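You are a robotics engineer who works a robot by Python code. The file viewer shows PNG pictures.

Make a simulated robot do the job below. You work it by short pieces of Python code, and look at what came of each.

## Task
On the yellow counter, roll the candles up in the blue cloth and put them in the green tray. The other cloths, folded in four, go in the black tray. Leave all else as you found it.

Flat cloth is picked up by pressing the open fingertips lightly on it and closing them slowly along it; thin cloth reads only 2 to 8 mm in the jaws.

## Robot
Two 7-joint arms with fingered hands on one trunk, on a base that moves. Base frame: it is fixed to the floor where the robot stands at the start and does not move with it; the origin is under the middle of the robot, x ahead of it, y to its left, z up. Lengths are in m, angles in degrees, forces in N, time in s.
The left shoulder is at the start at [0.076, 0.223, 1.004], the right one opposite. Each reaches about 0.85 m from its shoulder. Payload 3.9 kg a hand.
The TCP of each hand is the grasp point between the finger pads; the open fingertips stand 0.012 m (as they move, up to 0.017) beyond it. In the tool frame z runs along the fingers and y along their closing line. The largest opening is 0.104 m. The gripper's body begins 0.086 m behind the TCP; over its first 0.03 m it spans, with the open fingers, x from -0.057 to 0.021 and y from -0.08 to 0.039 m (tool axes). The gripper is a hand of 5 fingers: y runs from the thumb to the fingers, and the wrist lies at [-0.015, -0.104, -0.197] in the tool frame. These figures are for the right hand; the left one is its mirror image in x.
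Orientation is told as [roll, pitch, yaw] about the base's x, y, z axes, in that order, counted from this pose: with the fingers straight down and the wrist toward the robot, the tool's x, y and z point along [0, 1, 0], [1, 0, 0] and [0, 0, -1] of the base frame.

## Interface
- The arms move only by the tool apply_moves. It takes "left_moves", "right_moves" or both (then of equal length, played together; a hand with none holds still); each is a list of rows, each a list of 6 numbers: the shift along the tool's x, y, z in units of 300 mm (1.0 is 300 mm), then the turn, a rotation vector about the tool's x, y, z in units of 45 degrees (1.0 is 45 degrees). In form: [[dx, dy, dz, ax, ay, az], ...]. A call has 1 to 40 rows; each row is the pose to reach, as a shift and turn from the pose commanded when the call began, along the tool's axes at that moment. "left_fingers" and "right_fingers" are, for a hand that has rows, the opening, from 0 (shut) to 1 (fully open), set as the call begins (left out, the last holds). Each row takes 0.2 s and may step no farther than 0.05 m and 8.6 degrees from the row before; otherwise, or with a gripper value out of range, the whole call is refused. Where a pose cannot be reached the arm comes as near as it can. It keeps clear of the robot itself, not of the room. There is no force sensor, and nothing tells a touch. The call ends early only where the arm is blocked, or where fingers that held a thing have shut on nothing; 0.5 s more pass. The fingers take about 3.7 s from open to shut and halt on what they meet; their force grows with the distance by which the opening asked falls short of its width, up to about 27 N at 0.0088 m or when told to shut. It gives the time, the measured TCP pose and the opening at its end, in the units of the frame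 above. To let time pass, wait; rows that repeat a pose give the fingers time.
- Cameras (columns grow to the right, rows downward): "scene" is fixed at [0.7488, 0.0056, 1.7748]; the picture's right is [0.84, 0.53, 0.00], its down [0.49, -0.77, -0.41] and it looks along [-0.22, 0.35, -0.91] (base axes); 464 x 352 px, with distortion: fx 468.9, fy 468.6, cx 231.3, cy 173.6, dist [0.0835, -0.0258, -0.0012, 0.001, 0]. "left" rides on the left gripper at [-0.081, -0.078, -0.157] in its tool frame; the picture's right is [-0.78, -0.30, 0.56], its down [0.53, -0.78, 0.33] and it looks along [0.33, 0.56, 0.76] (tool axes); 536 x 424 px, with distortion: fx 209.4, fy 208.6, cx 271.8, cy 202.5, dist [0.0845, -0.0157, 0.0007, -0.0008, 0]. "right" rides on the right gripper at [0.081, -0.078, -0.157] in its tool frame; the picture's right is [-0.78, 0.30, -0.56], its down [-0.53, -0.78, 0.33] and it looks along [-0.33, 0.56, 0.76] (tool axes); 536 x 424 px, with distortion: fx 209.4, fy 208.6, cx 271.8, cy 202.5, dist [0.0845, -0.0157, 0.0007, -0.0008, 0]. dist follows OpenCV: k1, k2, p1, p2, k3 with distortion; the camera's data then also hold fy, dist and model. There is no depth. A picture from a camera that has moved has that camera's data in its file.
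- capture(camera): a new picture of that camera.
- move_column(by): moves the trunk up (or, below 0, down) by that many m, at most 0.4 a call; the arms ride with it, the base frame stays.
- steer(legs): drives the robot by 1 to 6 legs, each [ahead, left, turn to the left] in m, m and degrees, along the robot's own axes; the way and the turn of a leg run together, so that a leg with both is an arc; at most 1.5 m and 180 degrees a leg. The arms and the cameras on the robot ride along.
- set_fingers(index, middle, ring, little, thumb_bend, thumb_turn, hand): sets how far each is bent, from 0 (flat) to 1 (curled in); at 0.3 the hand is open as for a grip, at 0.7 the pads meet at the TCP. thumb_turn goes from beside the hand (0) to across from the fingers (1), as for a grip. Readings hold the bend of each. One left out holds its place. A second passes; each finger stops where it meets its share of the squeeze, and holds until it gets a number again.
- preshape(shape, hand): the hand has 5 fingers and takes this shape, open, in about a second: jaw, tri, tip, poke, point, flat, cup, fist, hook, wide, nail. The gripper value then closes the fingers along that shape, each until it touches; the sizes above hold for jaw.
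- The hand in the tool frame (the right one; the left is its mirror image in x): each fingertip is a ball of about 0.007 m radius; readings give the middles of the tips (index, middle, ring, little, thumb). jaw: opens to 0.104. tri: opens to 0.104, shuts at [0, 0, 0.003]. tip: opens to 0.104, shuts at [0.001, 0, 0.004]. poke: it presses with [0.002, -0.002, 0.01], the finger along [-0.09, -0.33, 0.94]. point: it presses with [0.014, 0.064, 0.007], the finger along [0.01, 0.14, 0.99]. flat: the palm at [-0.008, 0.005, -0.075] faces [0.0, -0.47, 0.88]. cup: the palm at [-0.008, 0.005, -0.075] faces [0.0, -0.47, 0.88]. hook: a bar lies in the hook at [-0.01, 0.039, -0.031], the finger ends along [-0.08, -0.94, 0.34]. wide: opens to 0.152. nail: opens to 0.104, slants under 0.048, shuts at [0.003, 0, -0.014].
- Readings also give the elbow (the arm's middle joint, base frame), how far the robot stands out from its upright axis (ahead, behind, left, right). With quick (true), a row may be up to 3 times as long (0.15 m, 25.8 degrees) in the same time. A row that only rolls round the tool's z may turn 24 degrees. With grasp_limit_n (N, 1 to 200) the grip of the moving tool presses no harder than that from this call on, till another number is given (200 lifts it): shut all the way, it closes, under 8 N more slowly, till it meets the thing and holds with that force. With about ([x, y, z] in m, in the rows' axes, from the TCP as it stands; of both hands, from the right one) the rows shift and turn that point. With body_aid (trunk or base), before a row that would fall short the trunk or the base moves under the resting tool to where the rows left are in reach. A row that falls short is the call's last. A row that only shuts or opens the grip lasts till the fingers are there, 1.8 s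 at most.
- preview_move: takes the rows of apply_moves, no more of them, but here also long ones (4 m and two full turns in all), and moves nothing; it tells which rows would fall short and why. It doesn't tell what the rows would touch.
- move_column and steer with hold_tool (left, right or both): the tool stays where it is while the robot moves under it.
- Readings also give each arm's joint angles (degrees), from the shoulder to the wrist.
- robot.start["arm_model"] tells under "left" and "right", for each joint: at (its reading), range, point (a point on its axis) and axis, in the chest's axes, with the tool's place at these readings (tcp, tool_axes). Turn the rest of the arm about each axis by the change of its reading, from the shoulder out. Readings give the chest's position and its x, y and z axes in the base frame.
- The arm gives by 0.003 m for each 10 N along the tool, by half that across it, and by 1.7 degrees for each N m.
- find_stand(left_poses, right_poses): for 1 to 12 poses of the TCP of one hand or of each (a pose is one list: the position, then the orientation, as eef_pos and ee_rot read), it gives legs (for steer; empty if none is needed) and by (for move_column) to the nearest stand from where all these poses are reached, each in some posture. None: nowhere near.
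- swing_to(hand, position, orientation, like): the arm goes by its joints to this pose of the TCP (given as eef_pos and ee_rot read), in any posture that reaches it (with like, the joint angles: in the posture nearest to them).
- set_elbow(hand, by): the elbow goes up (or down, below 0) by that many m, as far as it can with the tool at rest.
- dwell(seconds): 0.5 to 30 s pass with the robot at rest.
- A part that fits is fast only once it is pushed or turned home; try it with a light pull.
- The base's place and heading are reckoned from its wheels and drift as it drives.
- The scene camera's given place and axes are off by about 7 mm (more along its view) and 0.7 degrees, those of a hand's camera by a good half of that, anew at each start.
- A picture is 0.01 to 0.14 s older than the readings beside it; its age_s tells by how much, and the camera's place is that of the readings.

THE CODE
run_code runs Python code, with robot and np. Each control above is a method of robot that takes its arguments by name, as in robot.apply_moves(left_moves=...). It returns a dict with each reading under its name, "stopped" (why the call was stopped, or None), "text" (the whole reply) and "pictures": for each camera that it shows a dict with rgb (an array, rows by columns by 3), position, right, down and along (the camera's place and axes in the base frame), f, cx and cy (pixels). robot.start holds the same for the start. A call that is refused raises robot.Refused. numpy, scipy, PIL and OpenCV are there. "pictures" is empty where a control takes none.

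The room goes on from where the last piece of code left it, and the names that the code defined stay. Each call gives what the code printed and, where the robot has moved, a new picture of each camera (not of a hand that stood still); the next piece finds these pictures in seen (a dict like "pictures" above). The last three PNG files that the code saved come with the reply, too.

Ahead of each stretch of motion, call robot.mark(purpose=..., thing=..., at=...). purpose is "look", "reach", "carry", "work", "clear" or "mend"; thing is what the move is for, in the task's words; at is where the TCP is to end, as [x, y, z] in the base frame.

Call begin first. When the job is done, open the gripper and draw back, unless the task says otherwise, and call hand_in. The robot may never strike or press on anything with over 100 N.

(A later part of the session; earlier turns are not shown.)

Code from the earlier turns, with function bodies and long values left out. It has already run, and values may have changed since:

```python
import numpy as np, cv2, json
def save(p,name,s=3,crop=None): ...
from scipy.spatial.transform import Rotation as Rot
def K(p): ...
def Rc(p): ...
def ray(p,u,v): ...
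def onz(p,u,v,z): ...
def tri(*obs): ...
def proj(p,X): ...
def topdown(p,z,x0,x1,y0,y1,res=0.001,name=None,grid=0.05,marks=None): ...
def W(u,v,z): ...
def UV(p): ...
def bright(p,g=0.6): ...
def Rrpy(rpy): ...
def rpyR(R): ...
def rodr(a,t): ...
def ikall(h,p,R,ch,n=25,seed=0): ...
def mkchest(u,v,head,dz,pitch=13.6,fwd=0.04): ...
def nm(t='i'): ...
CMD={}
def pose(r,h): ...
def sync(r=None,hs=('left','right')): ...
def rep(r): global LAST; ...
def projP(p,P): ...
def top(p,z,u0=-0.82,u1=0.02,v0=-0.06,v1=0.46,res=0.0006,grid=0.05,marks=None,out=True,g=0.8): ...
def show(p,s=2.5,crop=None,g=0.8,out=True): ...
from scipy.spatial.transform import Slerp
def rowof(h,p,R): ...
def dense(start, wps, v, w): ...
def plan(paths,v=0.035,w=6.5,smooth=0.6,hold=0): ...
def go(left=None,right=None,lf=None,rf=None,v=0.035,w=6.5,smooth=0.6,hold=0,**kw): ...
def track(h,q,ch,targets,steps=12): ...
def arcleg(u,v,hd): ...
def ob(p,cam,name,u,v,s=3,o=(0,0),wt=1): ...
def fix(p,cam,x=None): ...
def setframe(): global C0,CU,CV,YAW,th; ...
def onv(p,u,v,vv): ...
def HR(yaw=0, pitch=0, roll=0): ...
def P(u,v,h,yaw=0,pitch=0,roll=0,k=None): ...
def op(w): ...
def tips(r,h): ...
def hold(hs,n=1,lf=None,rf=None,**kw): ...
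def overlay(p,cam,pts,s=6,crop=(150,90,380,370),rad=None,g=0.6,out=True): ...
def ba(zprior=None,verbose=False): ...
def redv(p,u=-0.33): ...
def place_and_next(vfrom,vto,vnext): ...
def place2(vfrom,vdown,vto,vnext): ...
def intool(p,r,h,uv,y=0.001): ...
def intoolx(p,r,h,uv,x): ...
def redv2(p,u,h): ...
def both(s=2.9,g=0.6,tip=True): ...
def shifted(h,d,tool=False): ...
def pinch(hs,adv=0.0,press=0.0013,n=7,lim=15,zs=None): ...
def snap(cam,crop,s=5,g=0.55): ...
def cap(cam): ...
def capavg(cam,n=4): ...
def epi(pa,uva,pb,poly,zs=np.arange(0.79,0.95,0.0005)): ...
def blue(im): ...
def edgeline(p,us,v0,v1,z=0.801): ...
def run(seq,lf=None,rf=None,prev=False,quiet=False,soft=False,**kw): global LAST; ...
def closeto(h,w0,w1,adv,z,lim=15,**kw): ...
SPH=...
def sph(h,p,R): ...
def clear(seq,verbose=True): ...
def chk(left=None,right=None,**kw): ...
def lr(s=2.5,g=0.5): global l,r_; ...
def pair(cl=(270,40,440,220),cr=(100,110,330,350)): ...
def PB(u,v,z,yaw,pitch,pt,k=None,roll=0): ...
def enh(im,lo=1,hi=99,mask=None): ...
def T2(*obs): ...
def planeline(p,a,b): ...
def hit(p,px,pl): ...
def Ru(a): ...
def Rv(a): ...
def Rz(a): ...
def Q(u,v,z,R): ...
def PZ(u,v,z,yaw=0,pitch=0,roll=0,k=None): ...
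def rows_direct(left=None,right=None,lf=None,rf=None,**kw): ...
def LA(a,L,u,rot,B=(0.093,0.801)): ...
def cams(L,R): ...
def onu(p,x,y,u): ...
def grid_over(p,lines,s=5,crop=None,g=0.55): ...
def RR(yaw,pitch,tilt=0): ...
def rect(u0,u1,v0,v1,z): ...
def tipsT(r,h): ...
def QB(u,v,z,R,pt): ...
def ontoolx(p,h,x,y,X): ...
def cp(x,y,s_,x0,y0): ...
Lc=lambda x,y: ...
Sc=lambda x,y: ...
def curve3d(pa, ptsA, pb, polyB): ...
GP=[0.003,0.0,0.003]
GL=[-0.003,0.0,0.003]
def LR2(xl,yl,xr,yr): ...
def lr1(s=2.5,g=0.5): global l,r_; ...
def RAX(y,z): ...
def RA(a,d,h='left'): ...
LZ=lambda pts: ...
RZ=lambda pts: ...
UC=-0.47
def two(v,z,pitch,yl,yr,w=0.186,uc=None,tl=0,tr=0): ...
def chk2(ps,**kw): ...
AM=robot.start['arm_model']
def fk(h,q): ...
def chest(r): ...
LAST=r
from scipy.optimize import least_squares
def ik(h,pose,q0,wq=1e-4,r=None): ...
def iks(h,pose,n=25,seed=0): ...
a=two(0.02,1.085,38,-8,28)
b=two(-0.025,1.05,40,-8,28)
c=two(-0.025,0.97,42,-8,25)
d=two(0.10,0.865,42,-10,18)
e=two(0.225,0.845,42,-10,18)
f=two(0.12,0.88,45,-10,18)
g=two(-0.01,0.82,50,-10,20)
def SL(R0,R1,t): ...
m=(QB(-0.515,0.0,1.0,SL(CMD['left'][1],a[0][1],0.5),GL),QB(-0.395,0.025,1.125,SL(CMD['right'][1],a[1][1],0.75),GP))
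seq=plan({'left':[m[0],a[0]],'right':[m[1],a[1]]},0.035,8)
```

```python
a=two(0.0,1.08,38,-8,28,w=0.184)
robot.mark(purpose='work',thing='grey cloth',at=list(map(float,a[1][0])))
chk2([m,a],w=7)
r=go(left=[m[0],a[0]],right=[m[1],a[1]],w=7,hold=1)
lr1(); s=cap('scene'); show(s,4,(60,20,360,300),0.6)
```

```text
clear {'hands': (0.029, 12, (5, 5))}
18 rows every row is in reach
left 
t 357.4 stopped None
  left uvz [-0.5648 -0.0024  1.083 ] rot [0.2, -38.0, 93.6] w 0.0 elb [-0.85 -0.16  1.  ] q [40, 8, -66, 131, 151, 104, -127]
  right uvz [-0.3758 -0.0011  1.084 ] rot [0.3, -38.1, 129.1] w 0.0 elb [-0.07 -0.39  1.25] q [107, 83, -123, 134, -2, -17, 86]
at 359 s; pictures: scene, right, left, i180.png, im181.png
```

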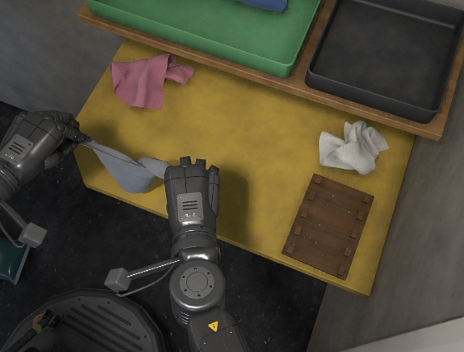

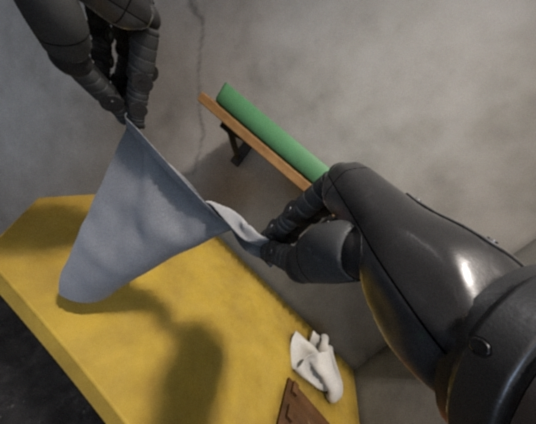

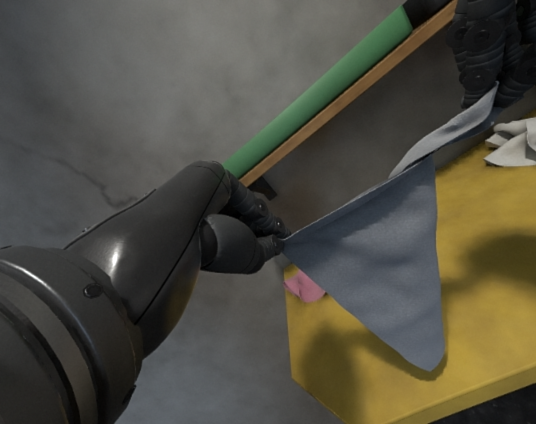

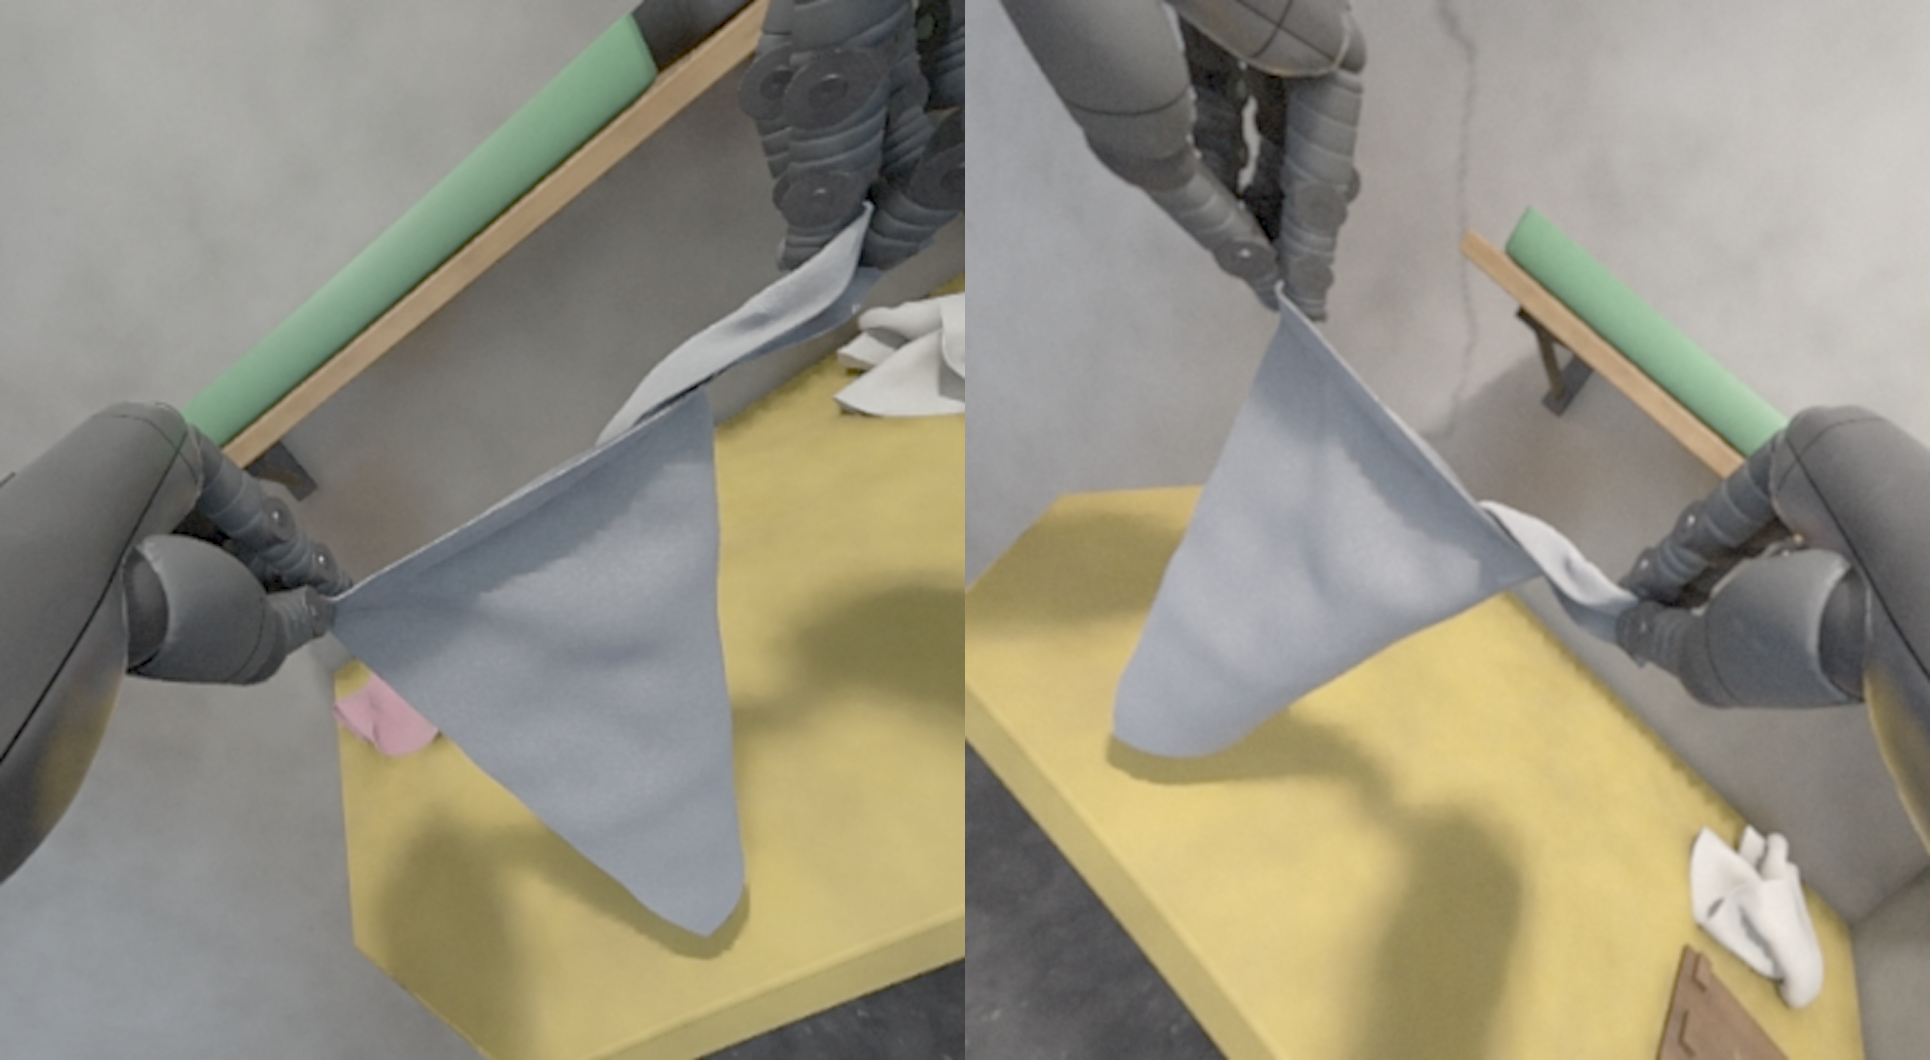

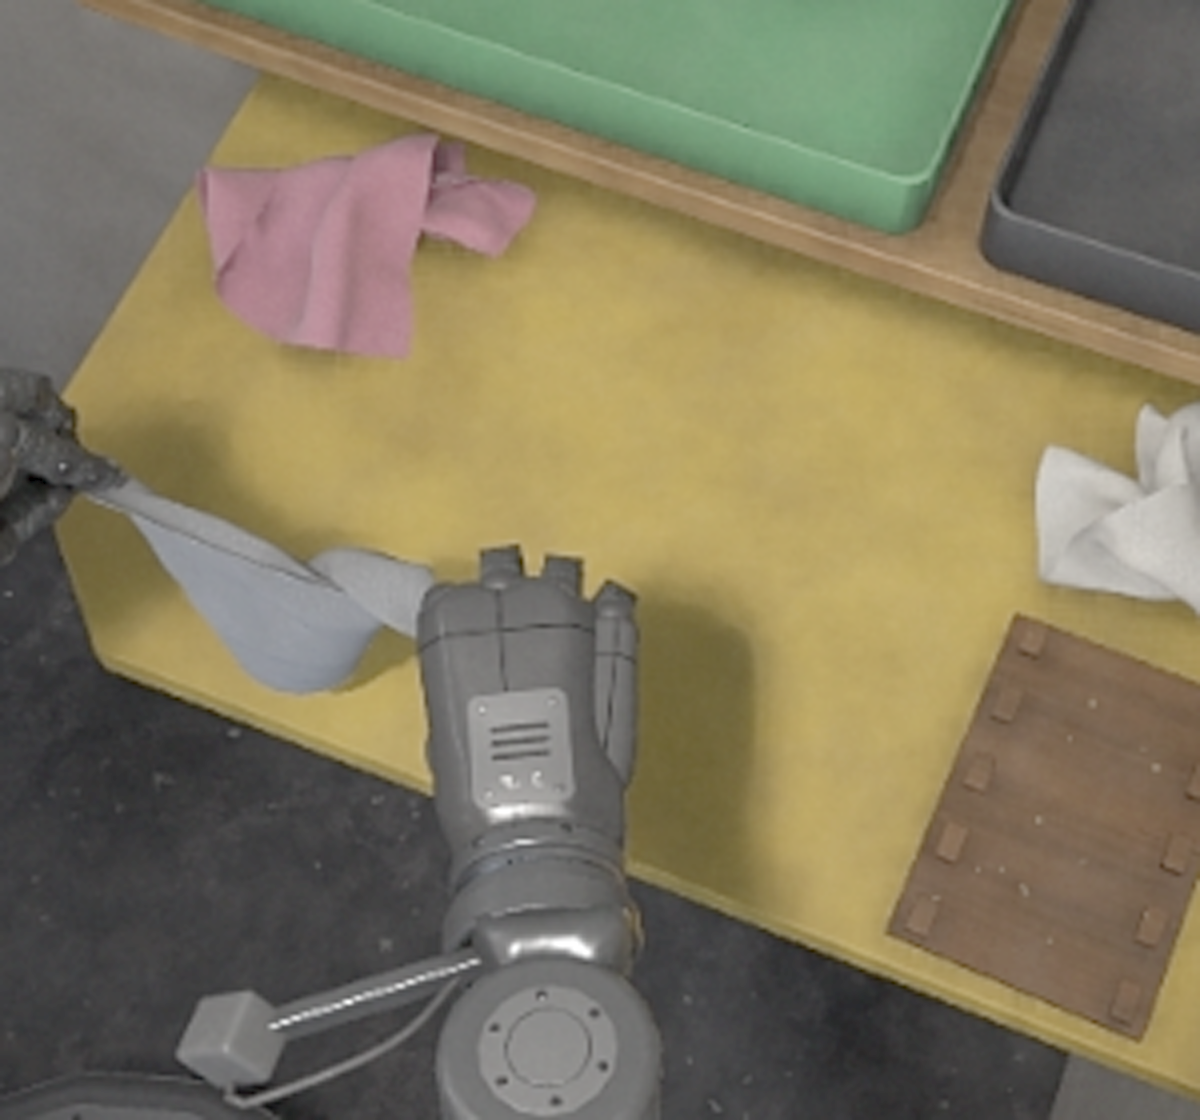

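```python
def two2(v,z,RL_,RR_,w=0.186,uc=None):
    uc=UC if uc is None else uc
    return QB(uc-w/2,v,z,RL_,GL),QB(uc+w/2,v,z,RR_,GP)
for uc in (-0.47,-0.52):
    t=two2(0.0,1.07,RR(-8,35,-25),RR(10,8,-45),uc=uc)
    print(uc,'R');iks('right',t[1],14);print('L');iks('left',t[0],14)
```

```text
-0.47 R
[ 14  27  13 119  71 -80  22] [-0.23 -0.35  0.97]
[  30   -7   37  119   46 -115    1] [-0.41 -0.24  0.97]
[  30   -7   37  119   46 -115    1] [-0.41 -0.24  0.97]
[  30   -7   37  119   46 -115    1] [-0.41 -0.24  0.97]
[ 12  38   7 119  76 -69  25] [-0.19 -0.37  0.99]
[ 11  53  -2 119  82 -53  29] [-0.13 -0.39  1.05]
[ 25  74 -29 119  93 -30  30] [-0.08 -0.4   1.16]
[ -37  120    8  119 -106  -16 -110] [-0.1  -0.33  1.36]
[  12   37    8  119 -105   70 -155] [-0.19 -0.37  0.99]
[  12   43    4  119 -102   63 -153] [-0.17 -0.38  1.01]
[  20   71  -23  119  -89   33 -149] [-0.09 -0.4   1.14]
[  50   80  -60  119  -80   21 -152] [-0.07 -0.39  1.2 ]
[ 128   75 -147  119  -27    6  162] [-0.08 -0.37  1.28]
[107 -23 123 119 130 111  89] [-0.48 -0.12  1.32]
L
[  9 -23 -46 122 -56 -82  -2] [-0.7  -0.34  0.95]
[  9 -23 -46 122 -56 -82  -2] [-0.7  -0.34  0.95]
[  9 -23 -46 122 -56 -82  -2] [-0.7  -0.34  0.95]
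[  26   -9  -55  122  -45 -100   13] [-0.76 -0.24  0.96]
[  30   -7  -58  122  -41 -104   16] [-0.77 -0.22  0.97]
[  33   -5  -60  122  -39 -106   19] [-0.78 -0.2   0.97]
[  34   -4  -61  122  -38 -107   21] [-0.78 -0.19  0.98]
[  21  -13  -52  122  132   95 -172] [-0.74 -0.26  0.95]
[  94    5 -105  122 -154  115  -89] [-0.82 -0.05  1.26]
[  94    5 -105  122 -154  115  -89] [-0.82 -0.05  1.26]
[ 108    0 -115  122 -141  106  -75] [-0.79 -0.07  1.34]
-0.52 R
[  30  -17   34  124   38 -115   -1] [-0.46 -0.25  0.97]
[  30  -17   34  124   38 -115   -1] [-0.46 -0.25  0.97]
[  30  -17   34  124   38 -115   -1] [-0.46 -0.25  0.97]
[ 14  36   0 124  67 -67  33] [-0.2  -0.36  0.99]
[ 15  41  -4 124  69 -62  36] [-0.18 -0.36  1.  ]
[ 16  47  -9 124  71 -55  38] [-0.15 -0.37  1.03]
[ 26  65 -29 124  73 -36  47] [-0.1  -0.37  1.11]
[ 117   71 -135  124   31   -6  106] [-0.08 -0.34  1.28]
[  14   35    0  124 -113   68 -147] [-0.2  -0.36  0.99]
[  15   40   -3  124 -111   63 -145] [-0.18 -0.36  1.  ]
[  30   67  -34  124 -106   34 -132] [-0.09 -0.37  1.13]
[  35   70  -41  124 -107   30 -130] [-0.09 -0.37  1.15]
[  43   72  -50  124 -107   27 -128] [-0.08 -0.37  1.16]
L
[  6 -21 -41 130 -51 -81  -9] [-0.71 -0.35  0.94]
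[  3 -23 -40 130 -52 -78 -11] [-0.7  -0.36  0.95]
[  26   -2  -52  130  -40 -102   11] [-0.8  -0.23  0.95]
[  26   -1  -53  131  -39 -102   12] [-0.81 -0.23  0.95]
[  28    1  -54  130  -38 -104   14] [-0.81 -0.22  0.96]
[  33    3  -57  130  -35 -107   19] [-0.83 -0.2   0.97]
[  22   -4  -50  130  138   99 -172] [-0.79 -0.25  0.95]
[  3 -23 -40 130 128  78 169] [-0.7  -0.36  0.95]
[  30    2  -55  130  143  105 -164] [-0.82 -0.21  0.96]
[  94   13 -106  130 -157  115  -89] [-0.87 -0.05  1.26]
[  94   13 -106  130 -157  115  -89] [-0.87 -0.05  1.26]
[ 103   10 -113  130 -150  111  -80] [-0.85 -0.06  1.3 ]
at 359 s; pictures: none, as the robot has not moved
```

```python
robot.mark(purpose='mend',thing='grey cloth',at=list(map(float,CMD['right'][0])))
r=robot.set_elbow(hand='right',by=-0.24);rep(r);LAST=r
t=two2(0.0,1.07,RR(-6,35,-12),RR(10,10,-45),uc=-0.50,w=0.188)
chk2([t],w=7)
```

```text
t 362.4 stopped None
  left uvz [-0.565  -0.0024  1.0829] rot [0.2, -38.0, 93.6] w 0.0 elb [-0.85 -0.16  0.99] q [40, 8, -66, 131, 151, 104, -127]
  right uvz [-0.376  -0.0015  1.0833] rot [-0.1, -37.9, 129.4] w 0.0 elb [-0.09 -0.42  1.13] q [7, 70, -12, 134, 47, -28, 26]
clear {}
9 rows every row is in reach
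left
at 363 s; pictures: scene
```

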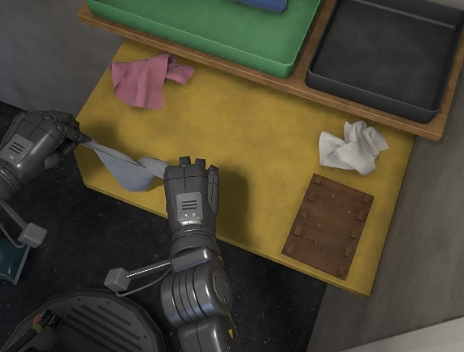

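```python
print(r['text'][:400])
r=robot.set_elbow(hand='right',by=-0.16);rep(r);LAST=r
print(r['text'][:200])
chk2([t],w=7)
```

```text
time: 362.4
left_eef_pos: [0.3183, 0.1836, 1.0829]
left_ee_rot: [0.2, -38.0, 93.6]
left_gripper_width: 0.0
left_shape: jaw
left_bend: [0.7, 0.71, 0.72, 0.72, 0.7, 1.0]
left_fingertips: [[-0.0063, 0.0015, 0.0035], [0.0127, 0.0018, 0.0056], [0.0278, -0.0003, 0.0], [0.0429, 0.0014, -0.0118], [0.0016, -0.0018, 0.0018]]
left_joint angles: [39.5, 7.7, -65.5, 130.6, 151.0, 103.6, -127.2]
left_elbow: [0.0
t 364.1 stopped None
  left uvz [-0.5654 -0.0021  1.0829] rot [0.2, -38.0, 93.6] w 0.0 elb [-0.85 -0.16  1.  ] q [39, 8, -66, 130, 151, 104, -127]
  right uvz [-0.3766 -0.001   1.0836] rot [0.2, -37.9, 129.4] w 0.0 elb [-0.22 -0.39  0.97] q [6, 33, 9, 133, 59, -60, -9]
time: 364.1
left_eef_pos: [0.3178, 0.1838, 1.0829]
left_ee_rot: [0.2, -38.0, 93.6]
left_gripper_width: 0.0
left_shape: jaw
left_bend: [0.7, 0.71, 0.72, 0.72, 0.7, 1.0]
left_fingertips: [[-0.0063, 0.00
clear {}
9 rows every row is in reach
left
at 364 s; pictures: scene
```

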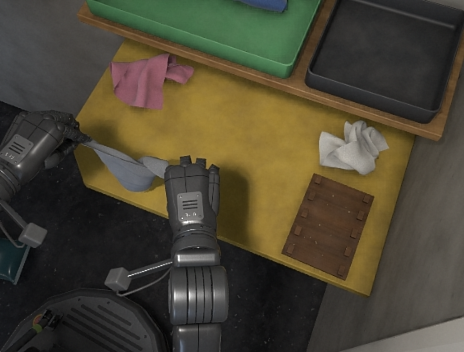

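```python
t=two2(0.0,1.075,RR(-6,35,-12),RR(5,5,-48),uc=-0.50,w=0.185)
robot.mark(purpose='work',thing='grey cloth',at=list(map(float,t[1][0])))
chk2([t],w=7)
r=go(left=[t[0]],right=[t[1]],w=7,hold=1)
lr1(); s=cap('scene'); show(s,5,(20,70,260,280),0.6)
```

```text
clear {}
10 rows every row is in reach
left 
t 366.5 stopped None
  left uvz [-0.5944 -0.0023  1.078 ] rot [14.1, -32.7, 87.8] w 0.0 elb [-0.84 -0.17  0.99] q [37, 5, -61, 131, 149, 109, -143]
  right uvz [-0.4048 -0.0008  1.0763] rot [48.3, -6.9, 101.1] w 0.0 elb [-0.24 -0.34  0.97] q [16, 28, 8, 122, 68, -81, 34]
at 367 s; pictures: scene, right, left, i182.png, im183.png
```

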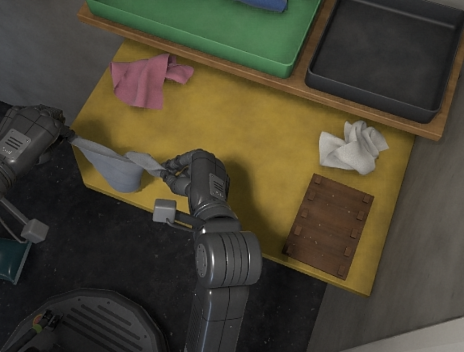

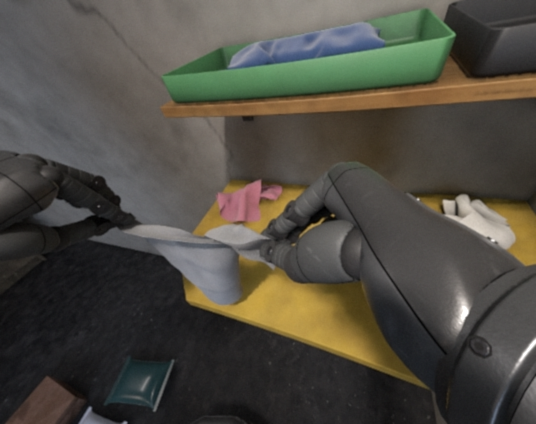

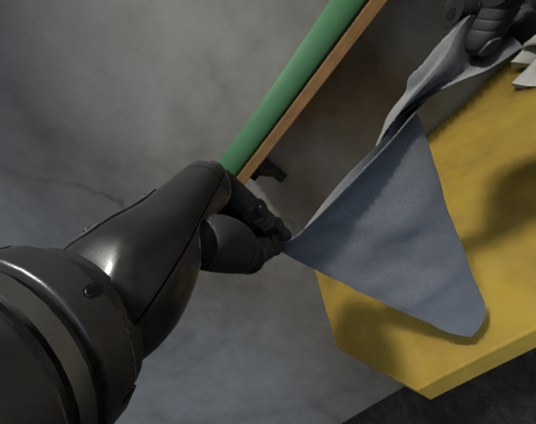

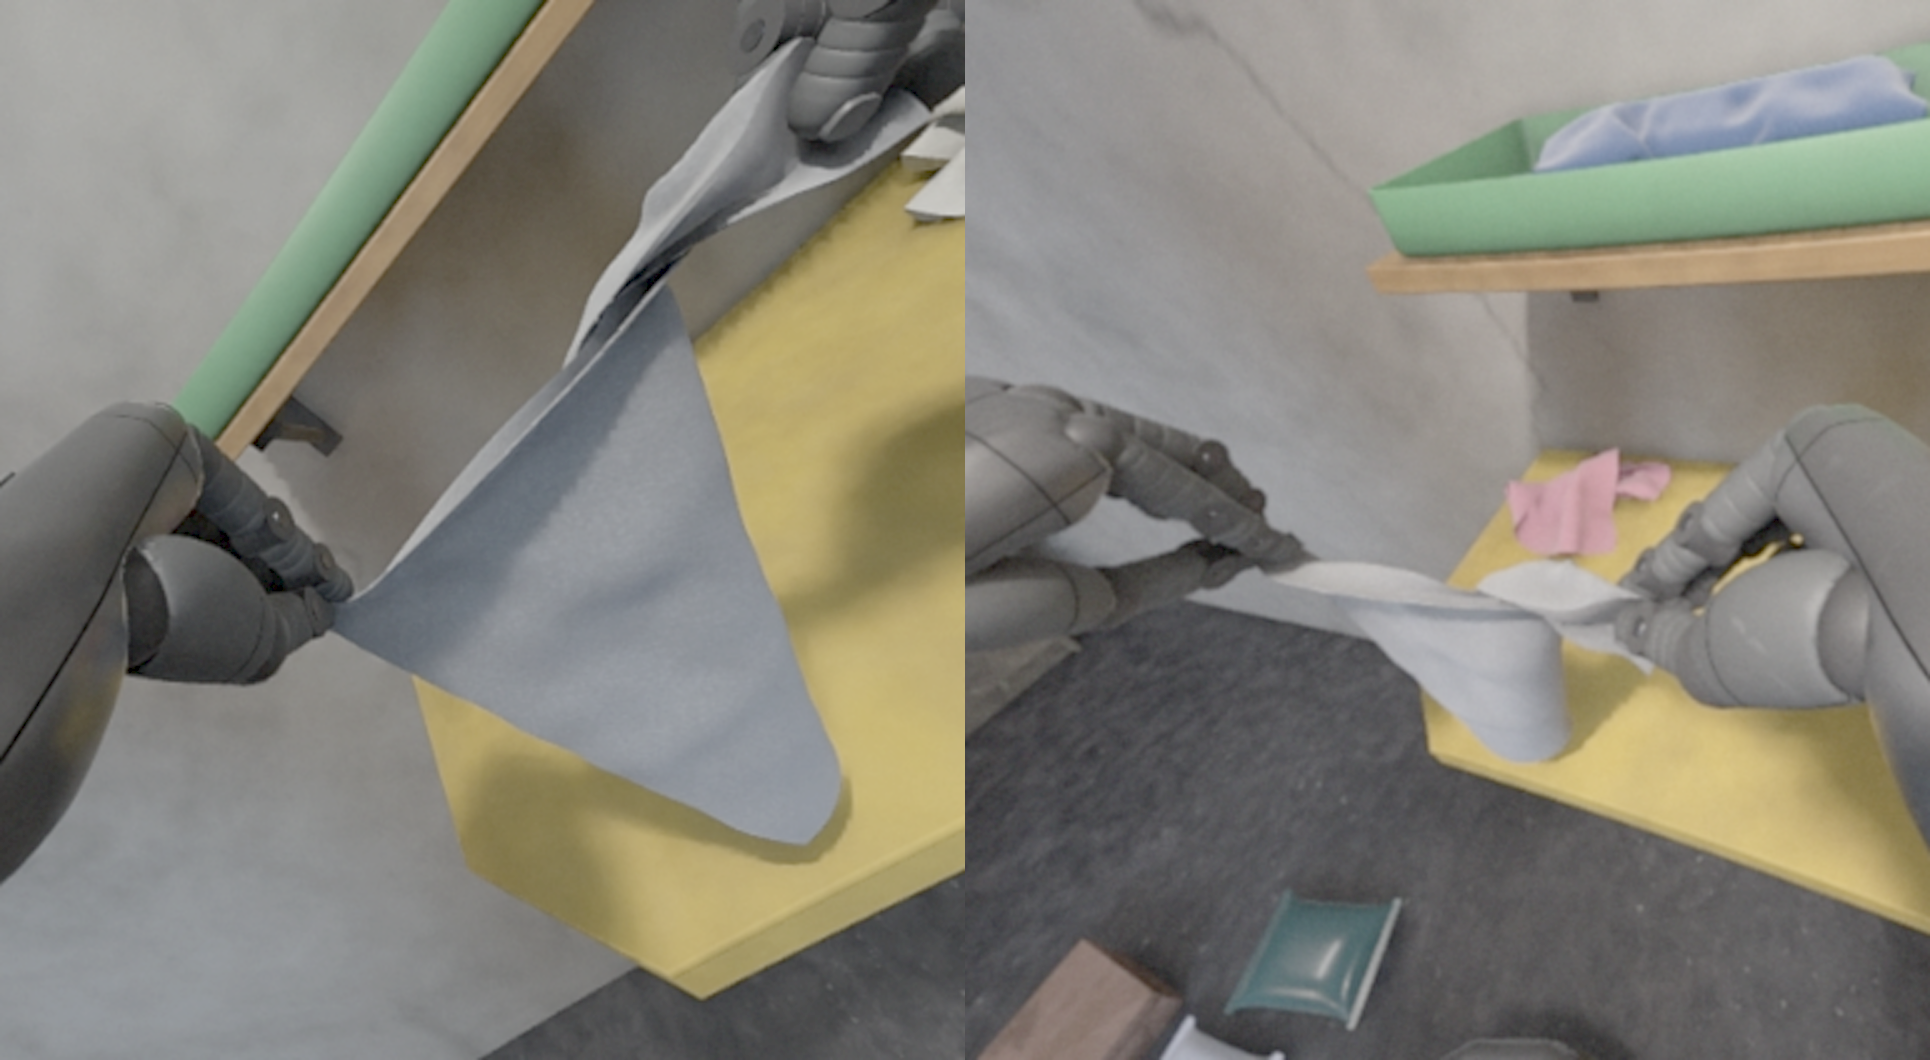

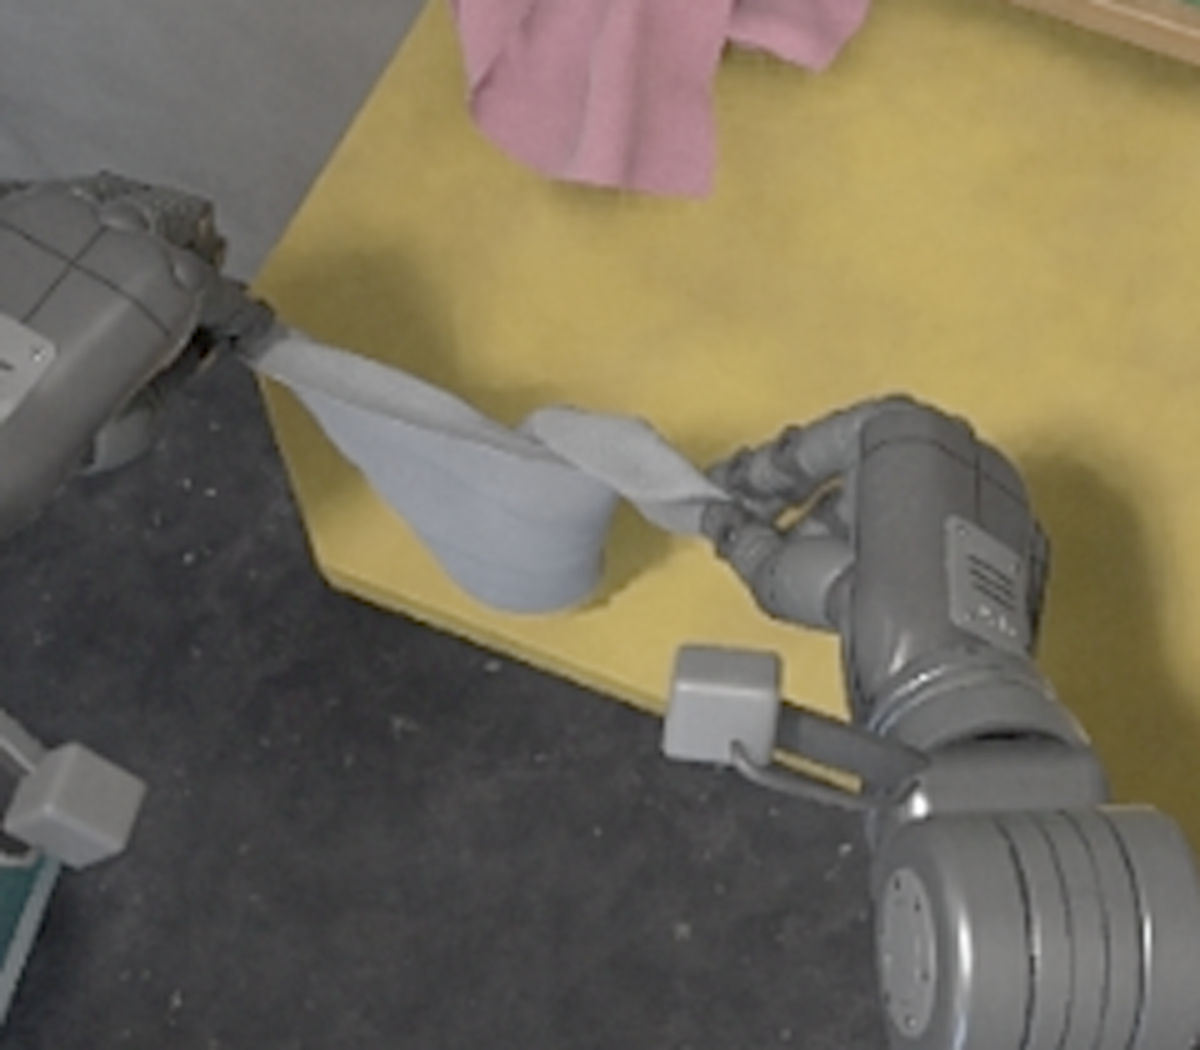

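```python
tl=QB(-0.545,0.05,1.14,RR(0,52,-8),GL)
tr=QB(-0.385,0.02,0.99,RR(35,45,0),GP)
ml=QB(-0.575,0.02,1.115,RR(-3,44,-10),GL); mr=QB(-0.41,0.01,1.06,RR(12,15,-35),GP)
chk(left=[ml,tl],right=[mr,tr],w=7)
q=LAST['left_joint angles']
for p_ in (ml,tl):
    q,e_,el=ik('left',p_,q);print(q.round(),e_,el)
for yaw in (-30,30,60): 
    q2,e_,el=ik('left',QB(-0.545,0.05,1.14,RR(yaw,52,-8),GL),q);print(yaw,q2.round(),round(e_,4),el.round(2))
```

```text
clear {}
11 rows every row is in reach
left 
[  41.    4.  -63.  127.  144.  104. -140.] 4.509911478256357e-06 [-0.8254 -0.158   1.0012]
[  45.    1.  -65.  118.  138.   99. -134.] 6.932831169862816e-06 [-0.808  -0.1454  1.0153]
-30 [  29.    5.  -43.  129.  164.   68. -157.] 0.0151 [-0.84 -0.21  0.96]
30 [  46.  -15.  -66.   93.  114.  115. -131.] 0.0 [-0.72 -0.16  1.03]
60 [  42.  -23.  -57.   75.   91.  115. -127.] 0.048 [-0.68 -0.19  1.03]
at 367 s; pictures: scene
```

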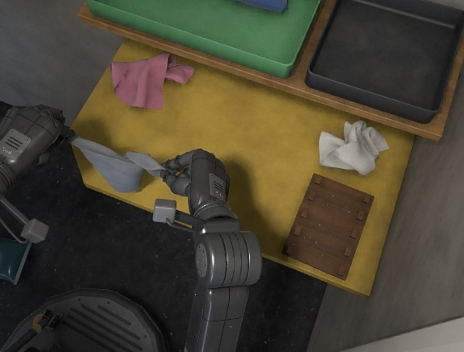

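```python
robot.mark(purpose='mend',thing='grey cloth',at=list(map(float,tr[0])))
r=go(left=[ml,tl],right=[mr,tr],w=7,rf=op(0.026),hold=3,soft=True)
lr1(); s=cap('scene'); show(s,5,(20,40,260,260),0.6)
```

```text
t 369.7 stopped None
  left uvz [-0.5476  0.047   1.1429] rot [12.6, -51.5, 91.4] w 0.0 elb [-0.81 -0.14  1.01] q [44, 1, -65, 119, 137, 99, -135]
  right uvz [-0.3828  0.0194  0.9932] rot [0.1, -45.0, 136.0] w 0.0273 elb [-0.24 -0.43  0.96] q [-3, 29, 5, 118, 79, -43, -43]
at 373 s; pictures: scene, right, left, i184.png, im185.png
```

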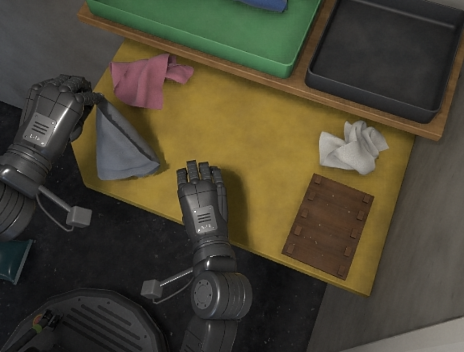

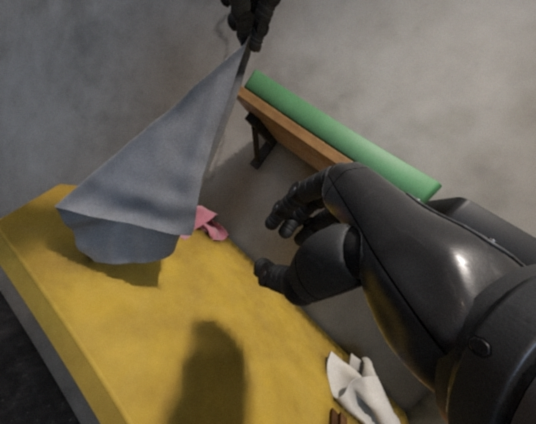

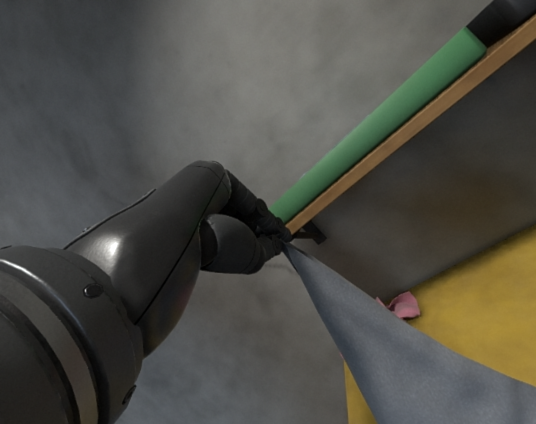

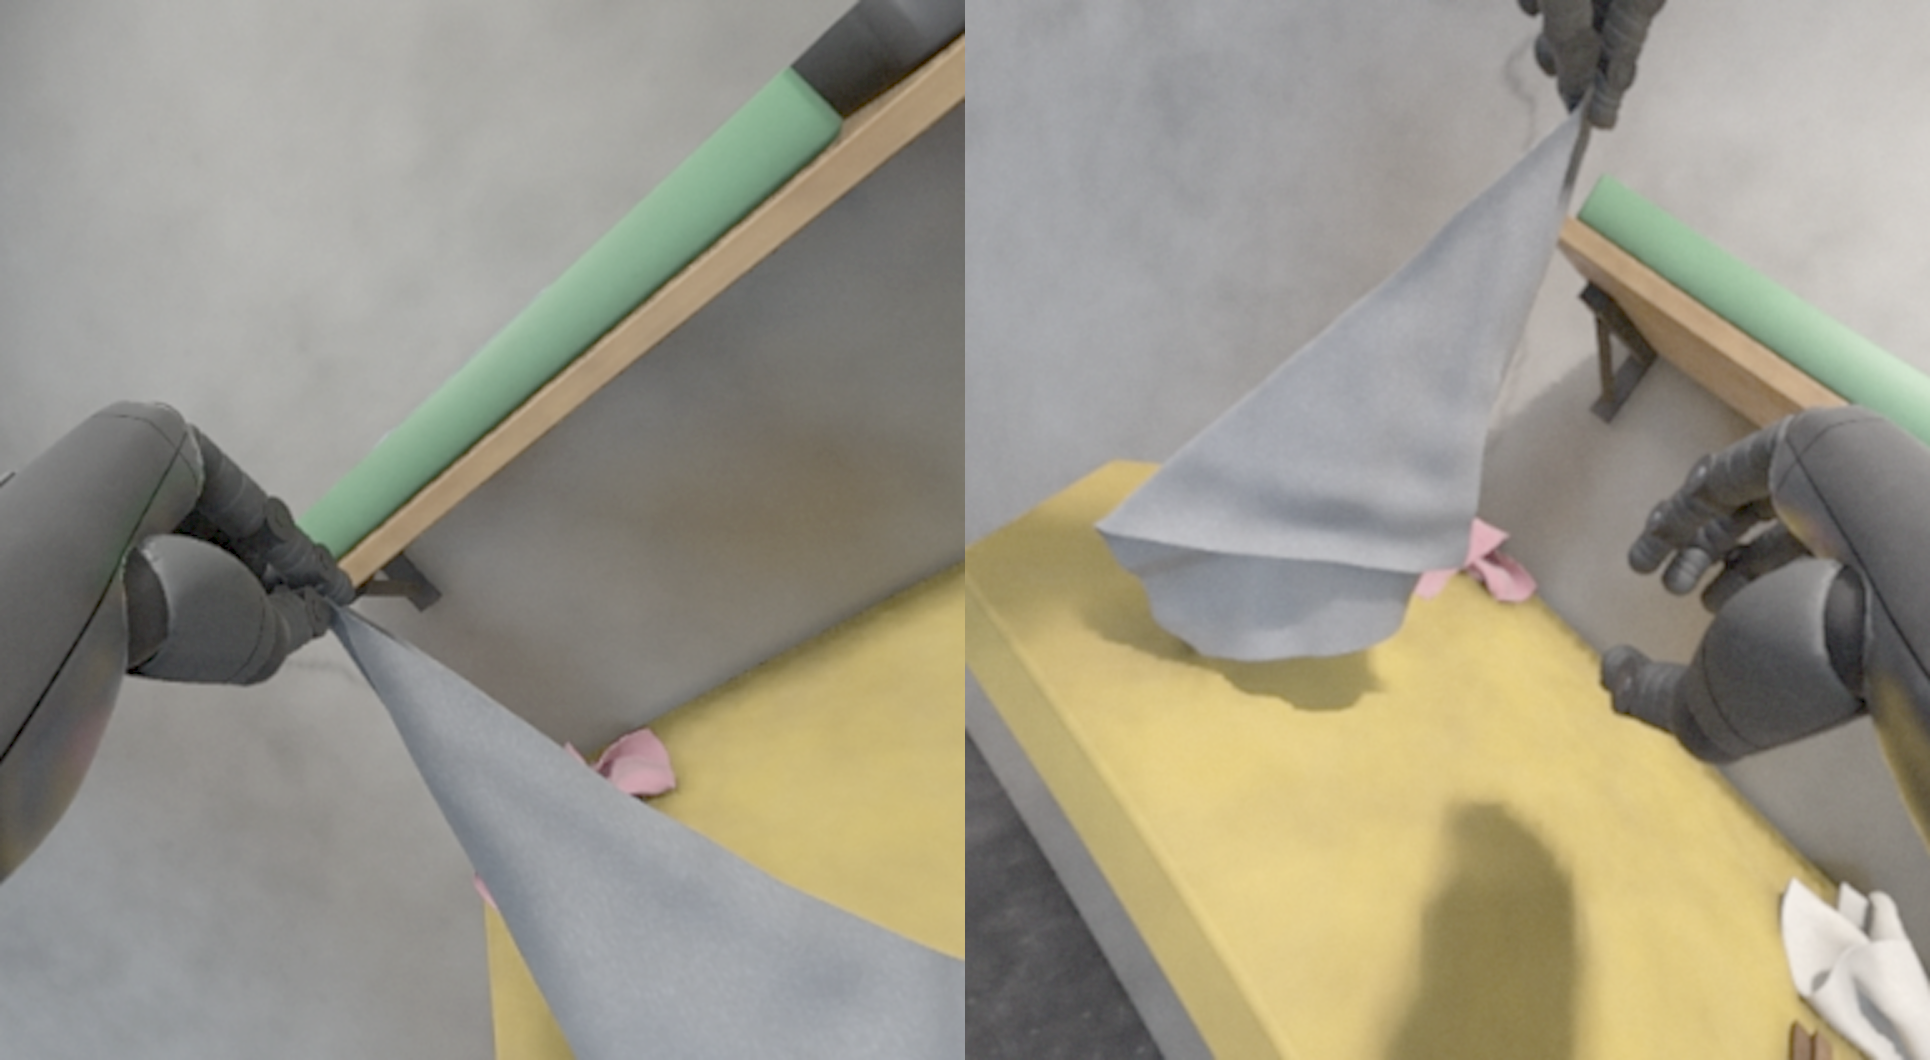

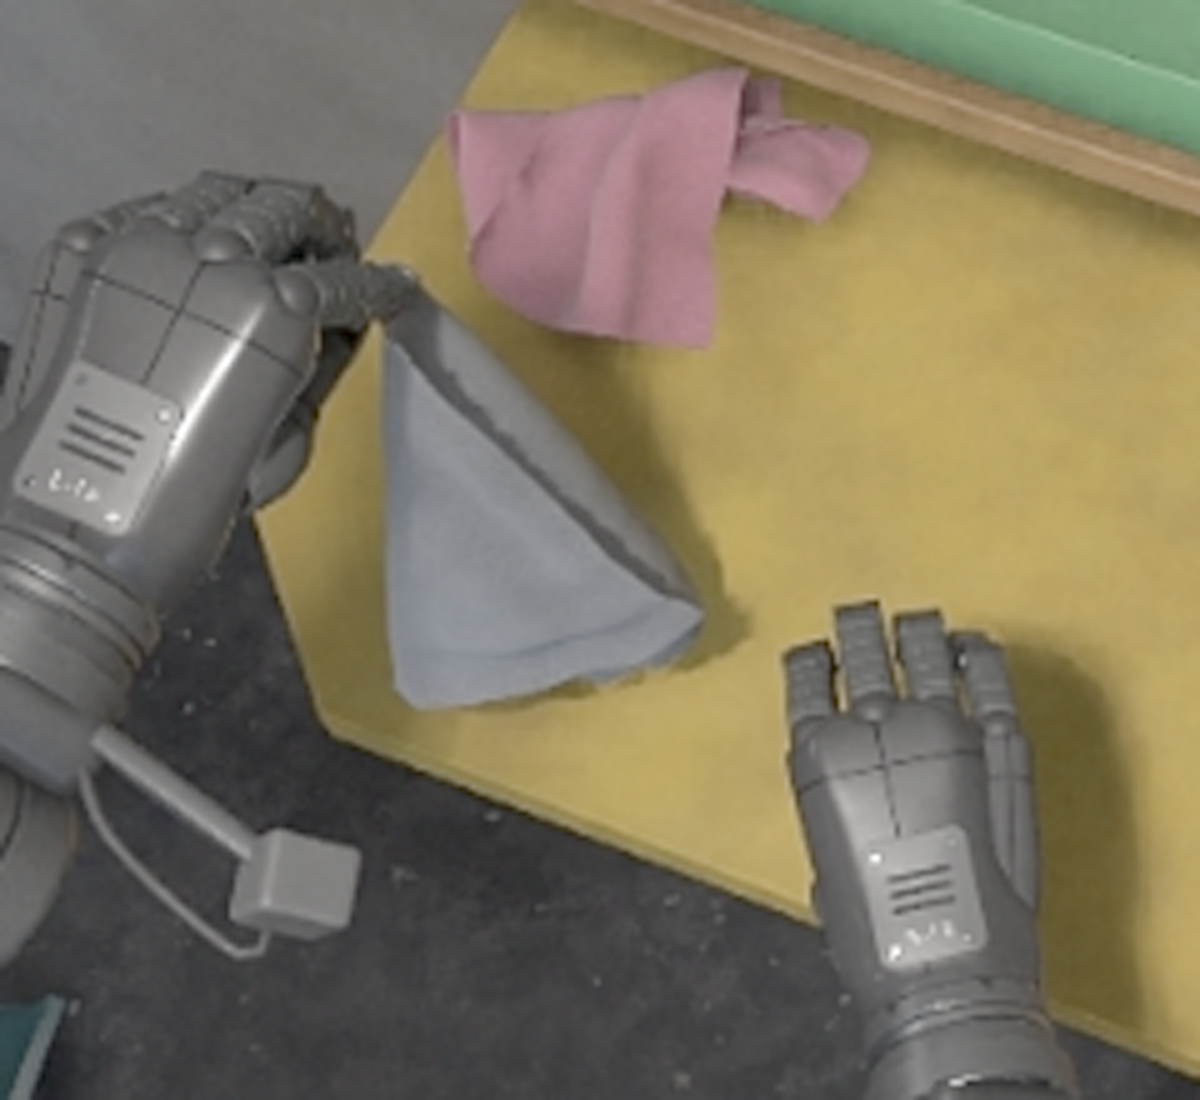

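```python
r_=cap('right');s=cap('scene')
show(r_,7,(40,100,250,275),0.5)
show(s,12,(88,90,178,190),0.55)
print(T2((s,*cp(702,612,5,20,40)),(r_,*cp(1470-965,565,2.5,0,0))))
print(T2((s,*cp(412,706,5,20,40)),(r_,*cp(1097-965,525,2.5,0,0))))
```

```text
(array([-0.4723,  0.0587,  0.9372]), [0.0015, 0.0015])
(array([-0.5926, -0.    ,  0.8649]), [0.0017, 0.0017])
at 373 s; pictures: im186.png, im187.png
```

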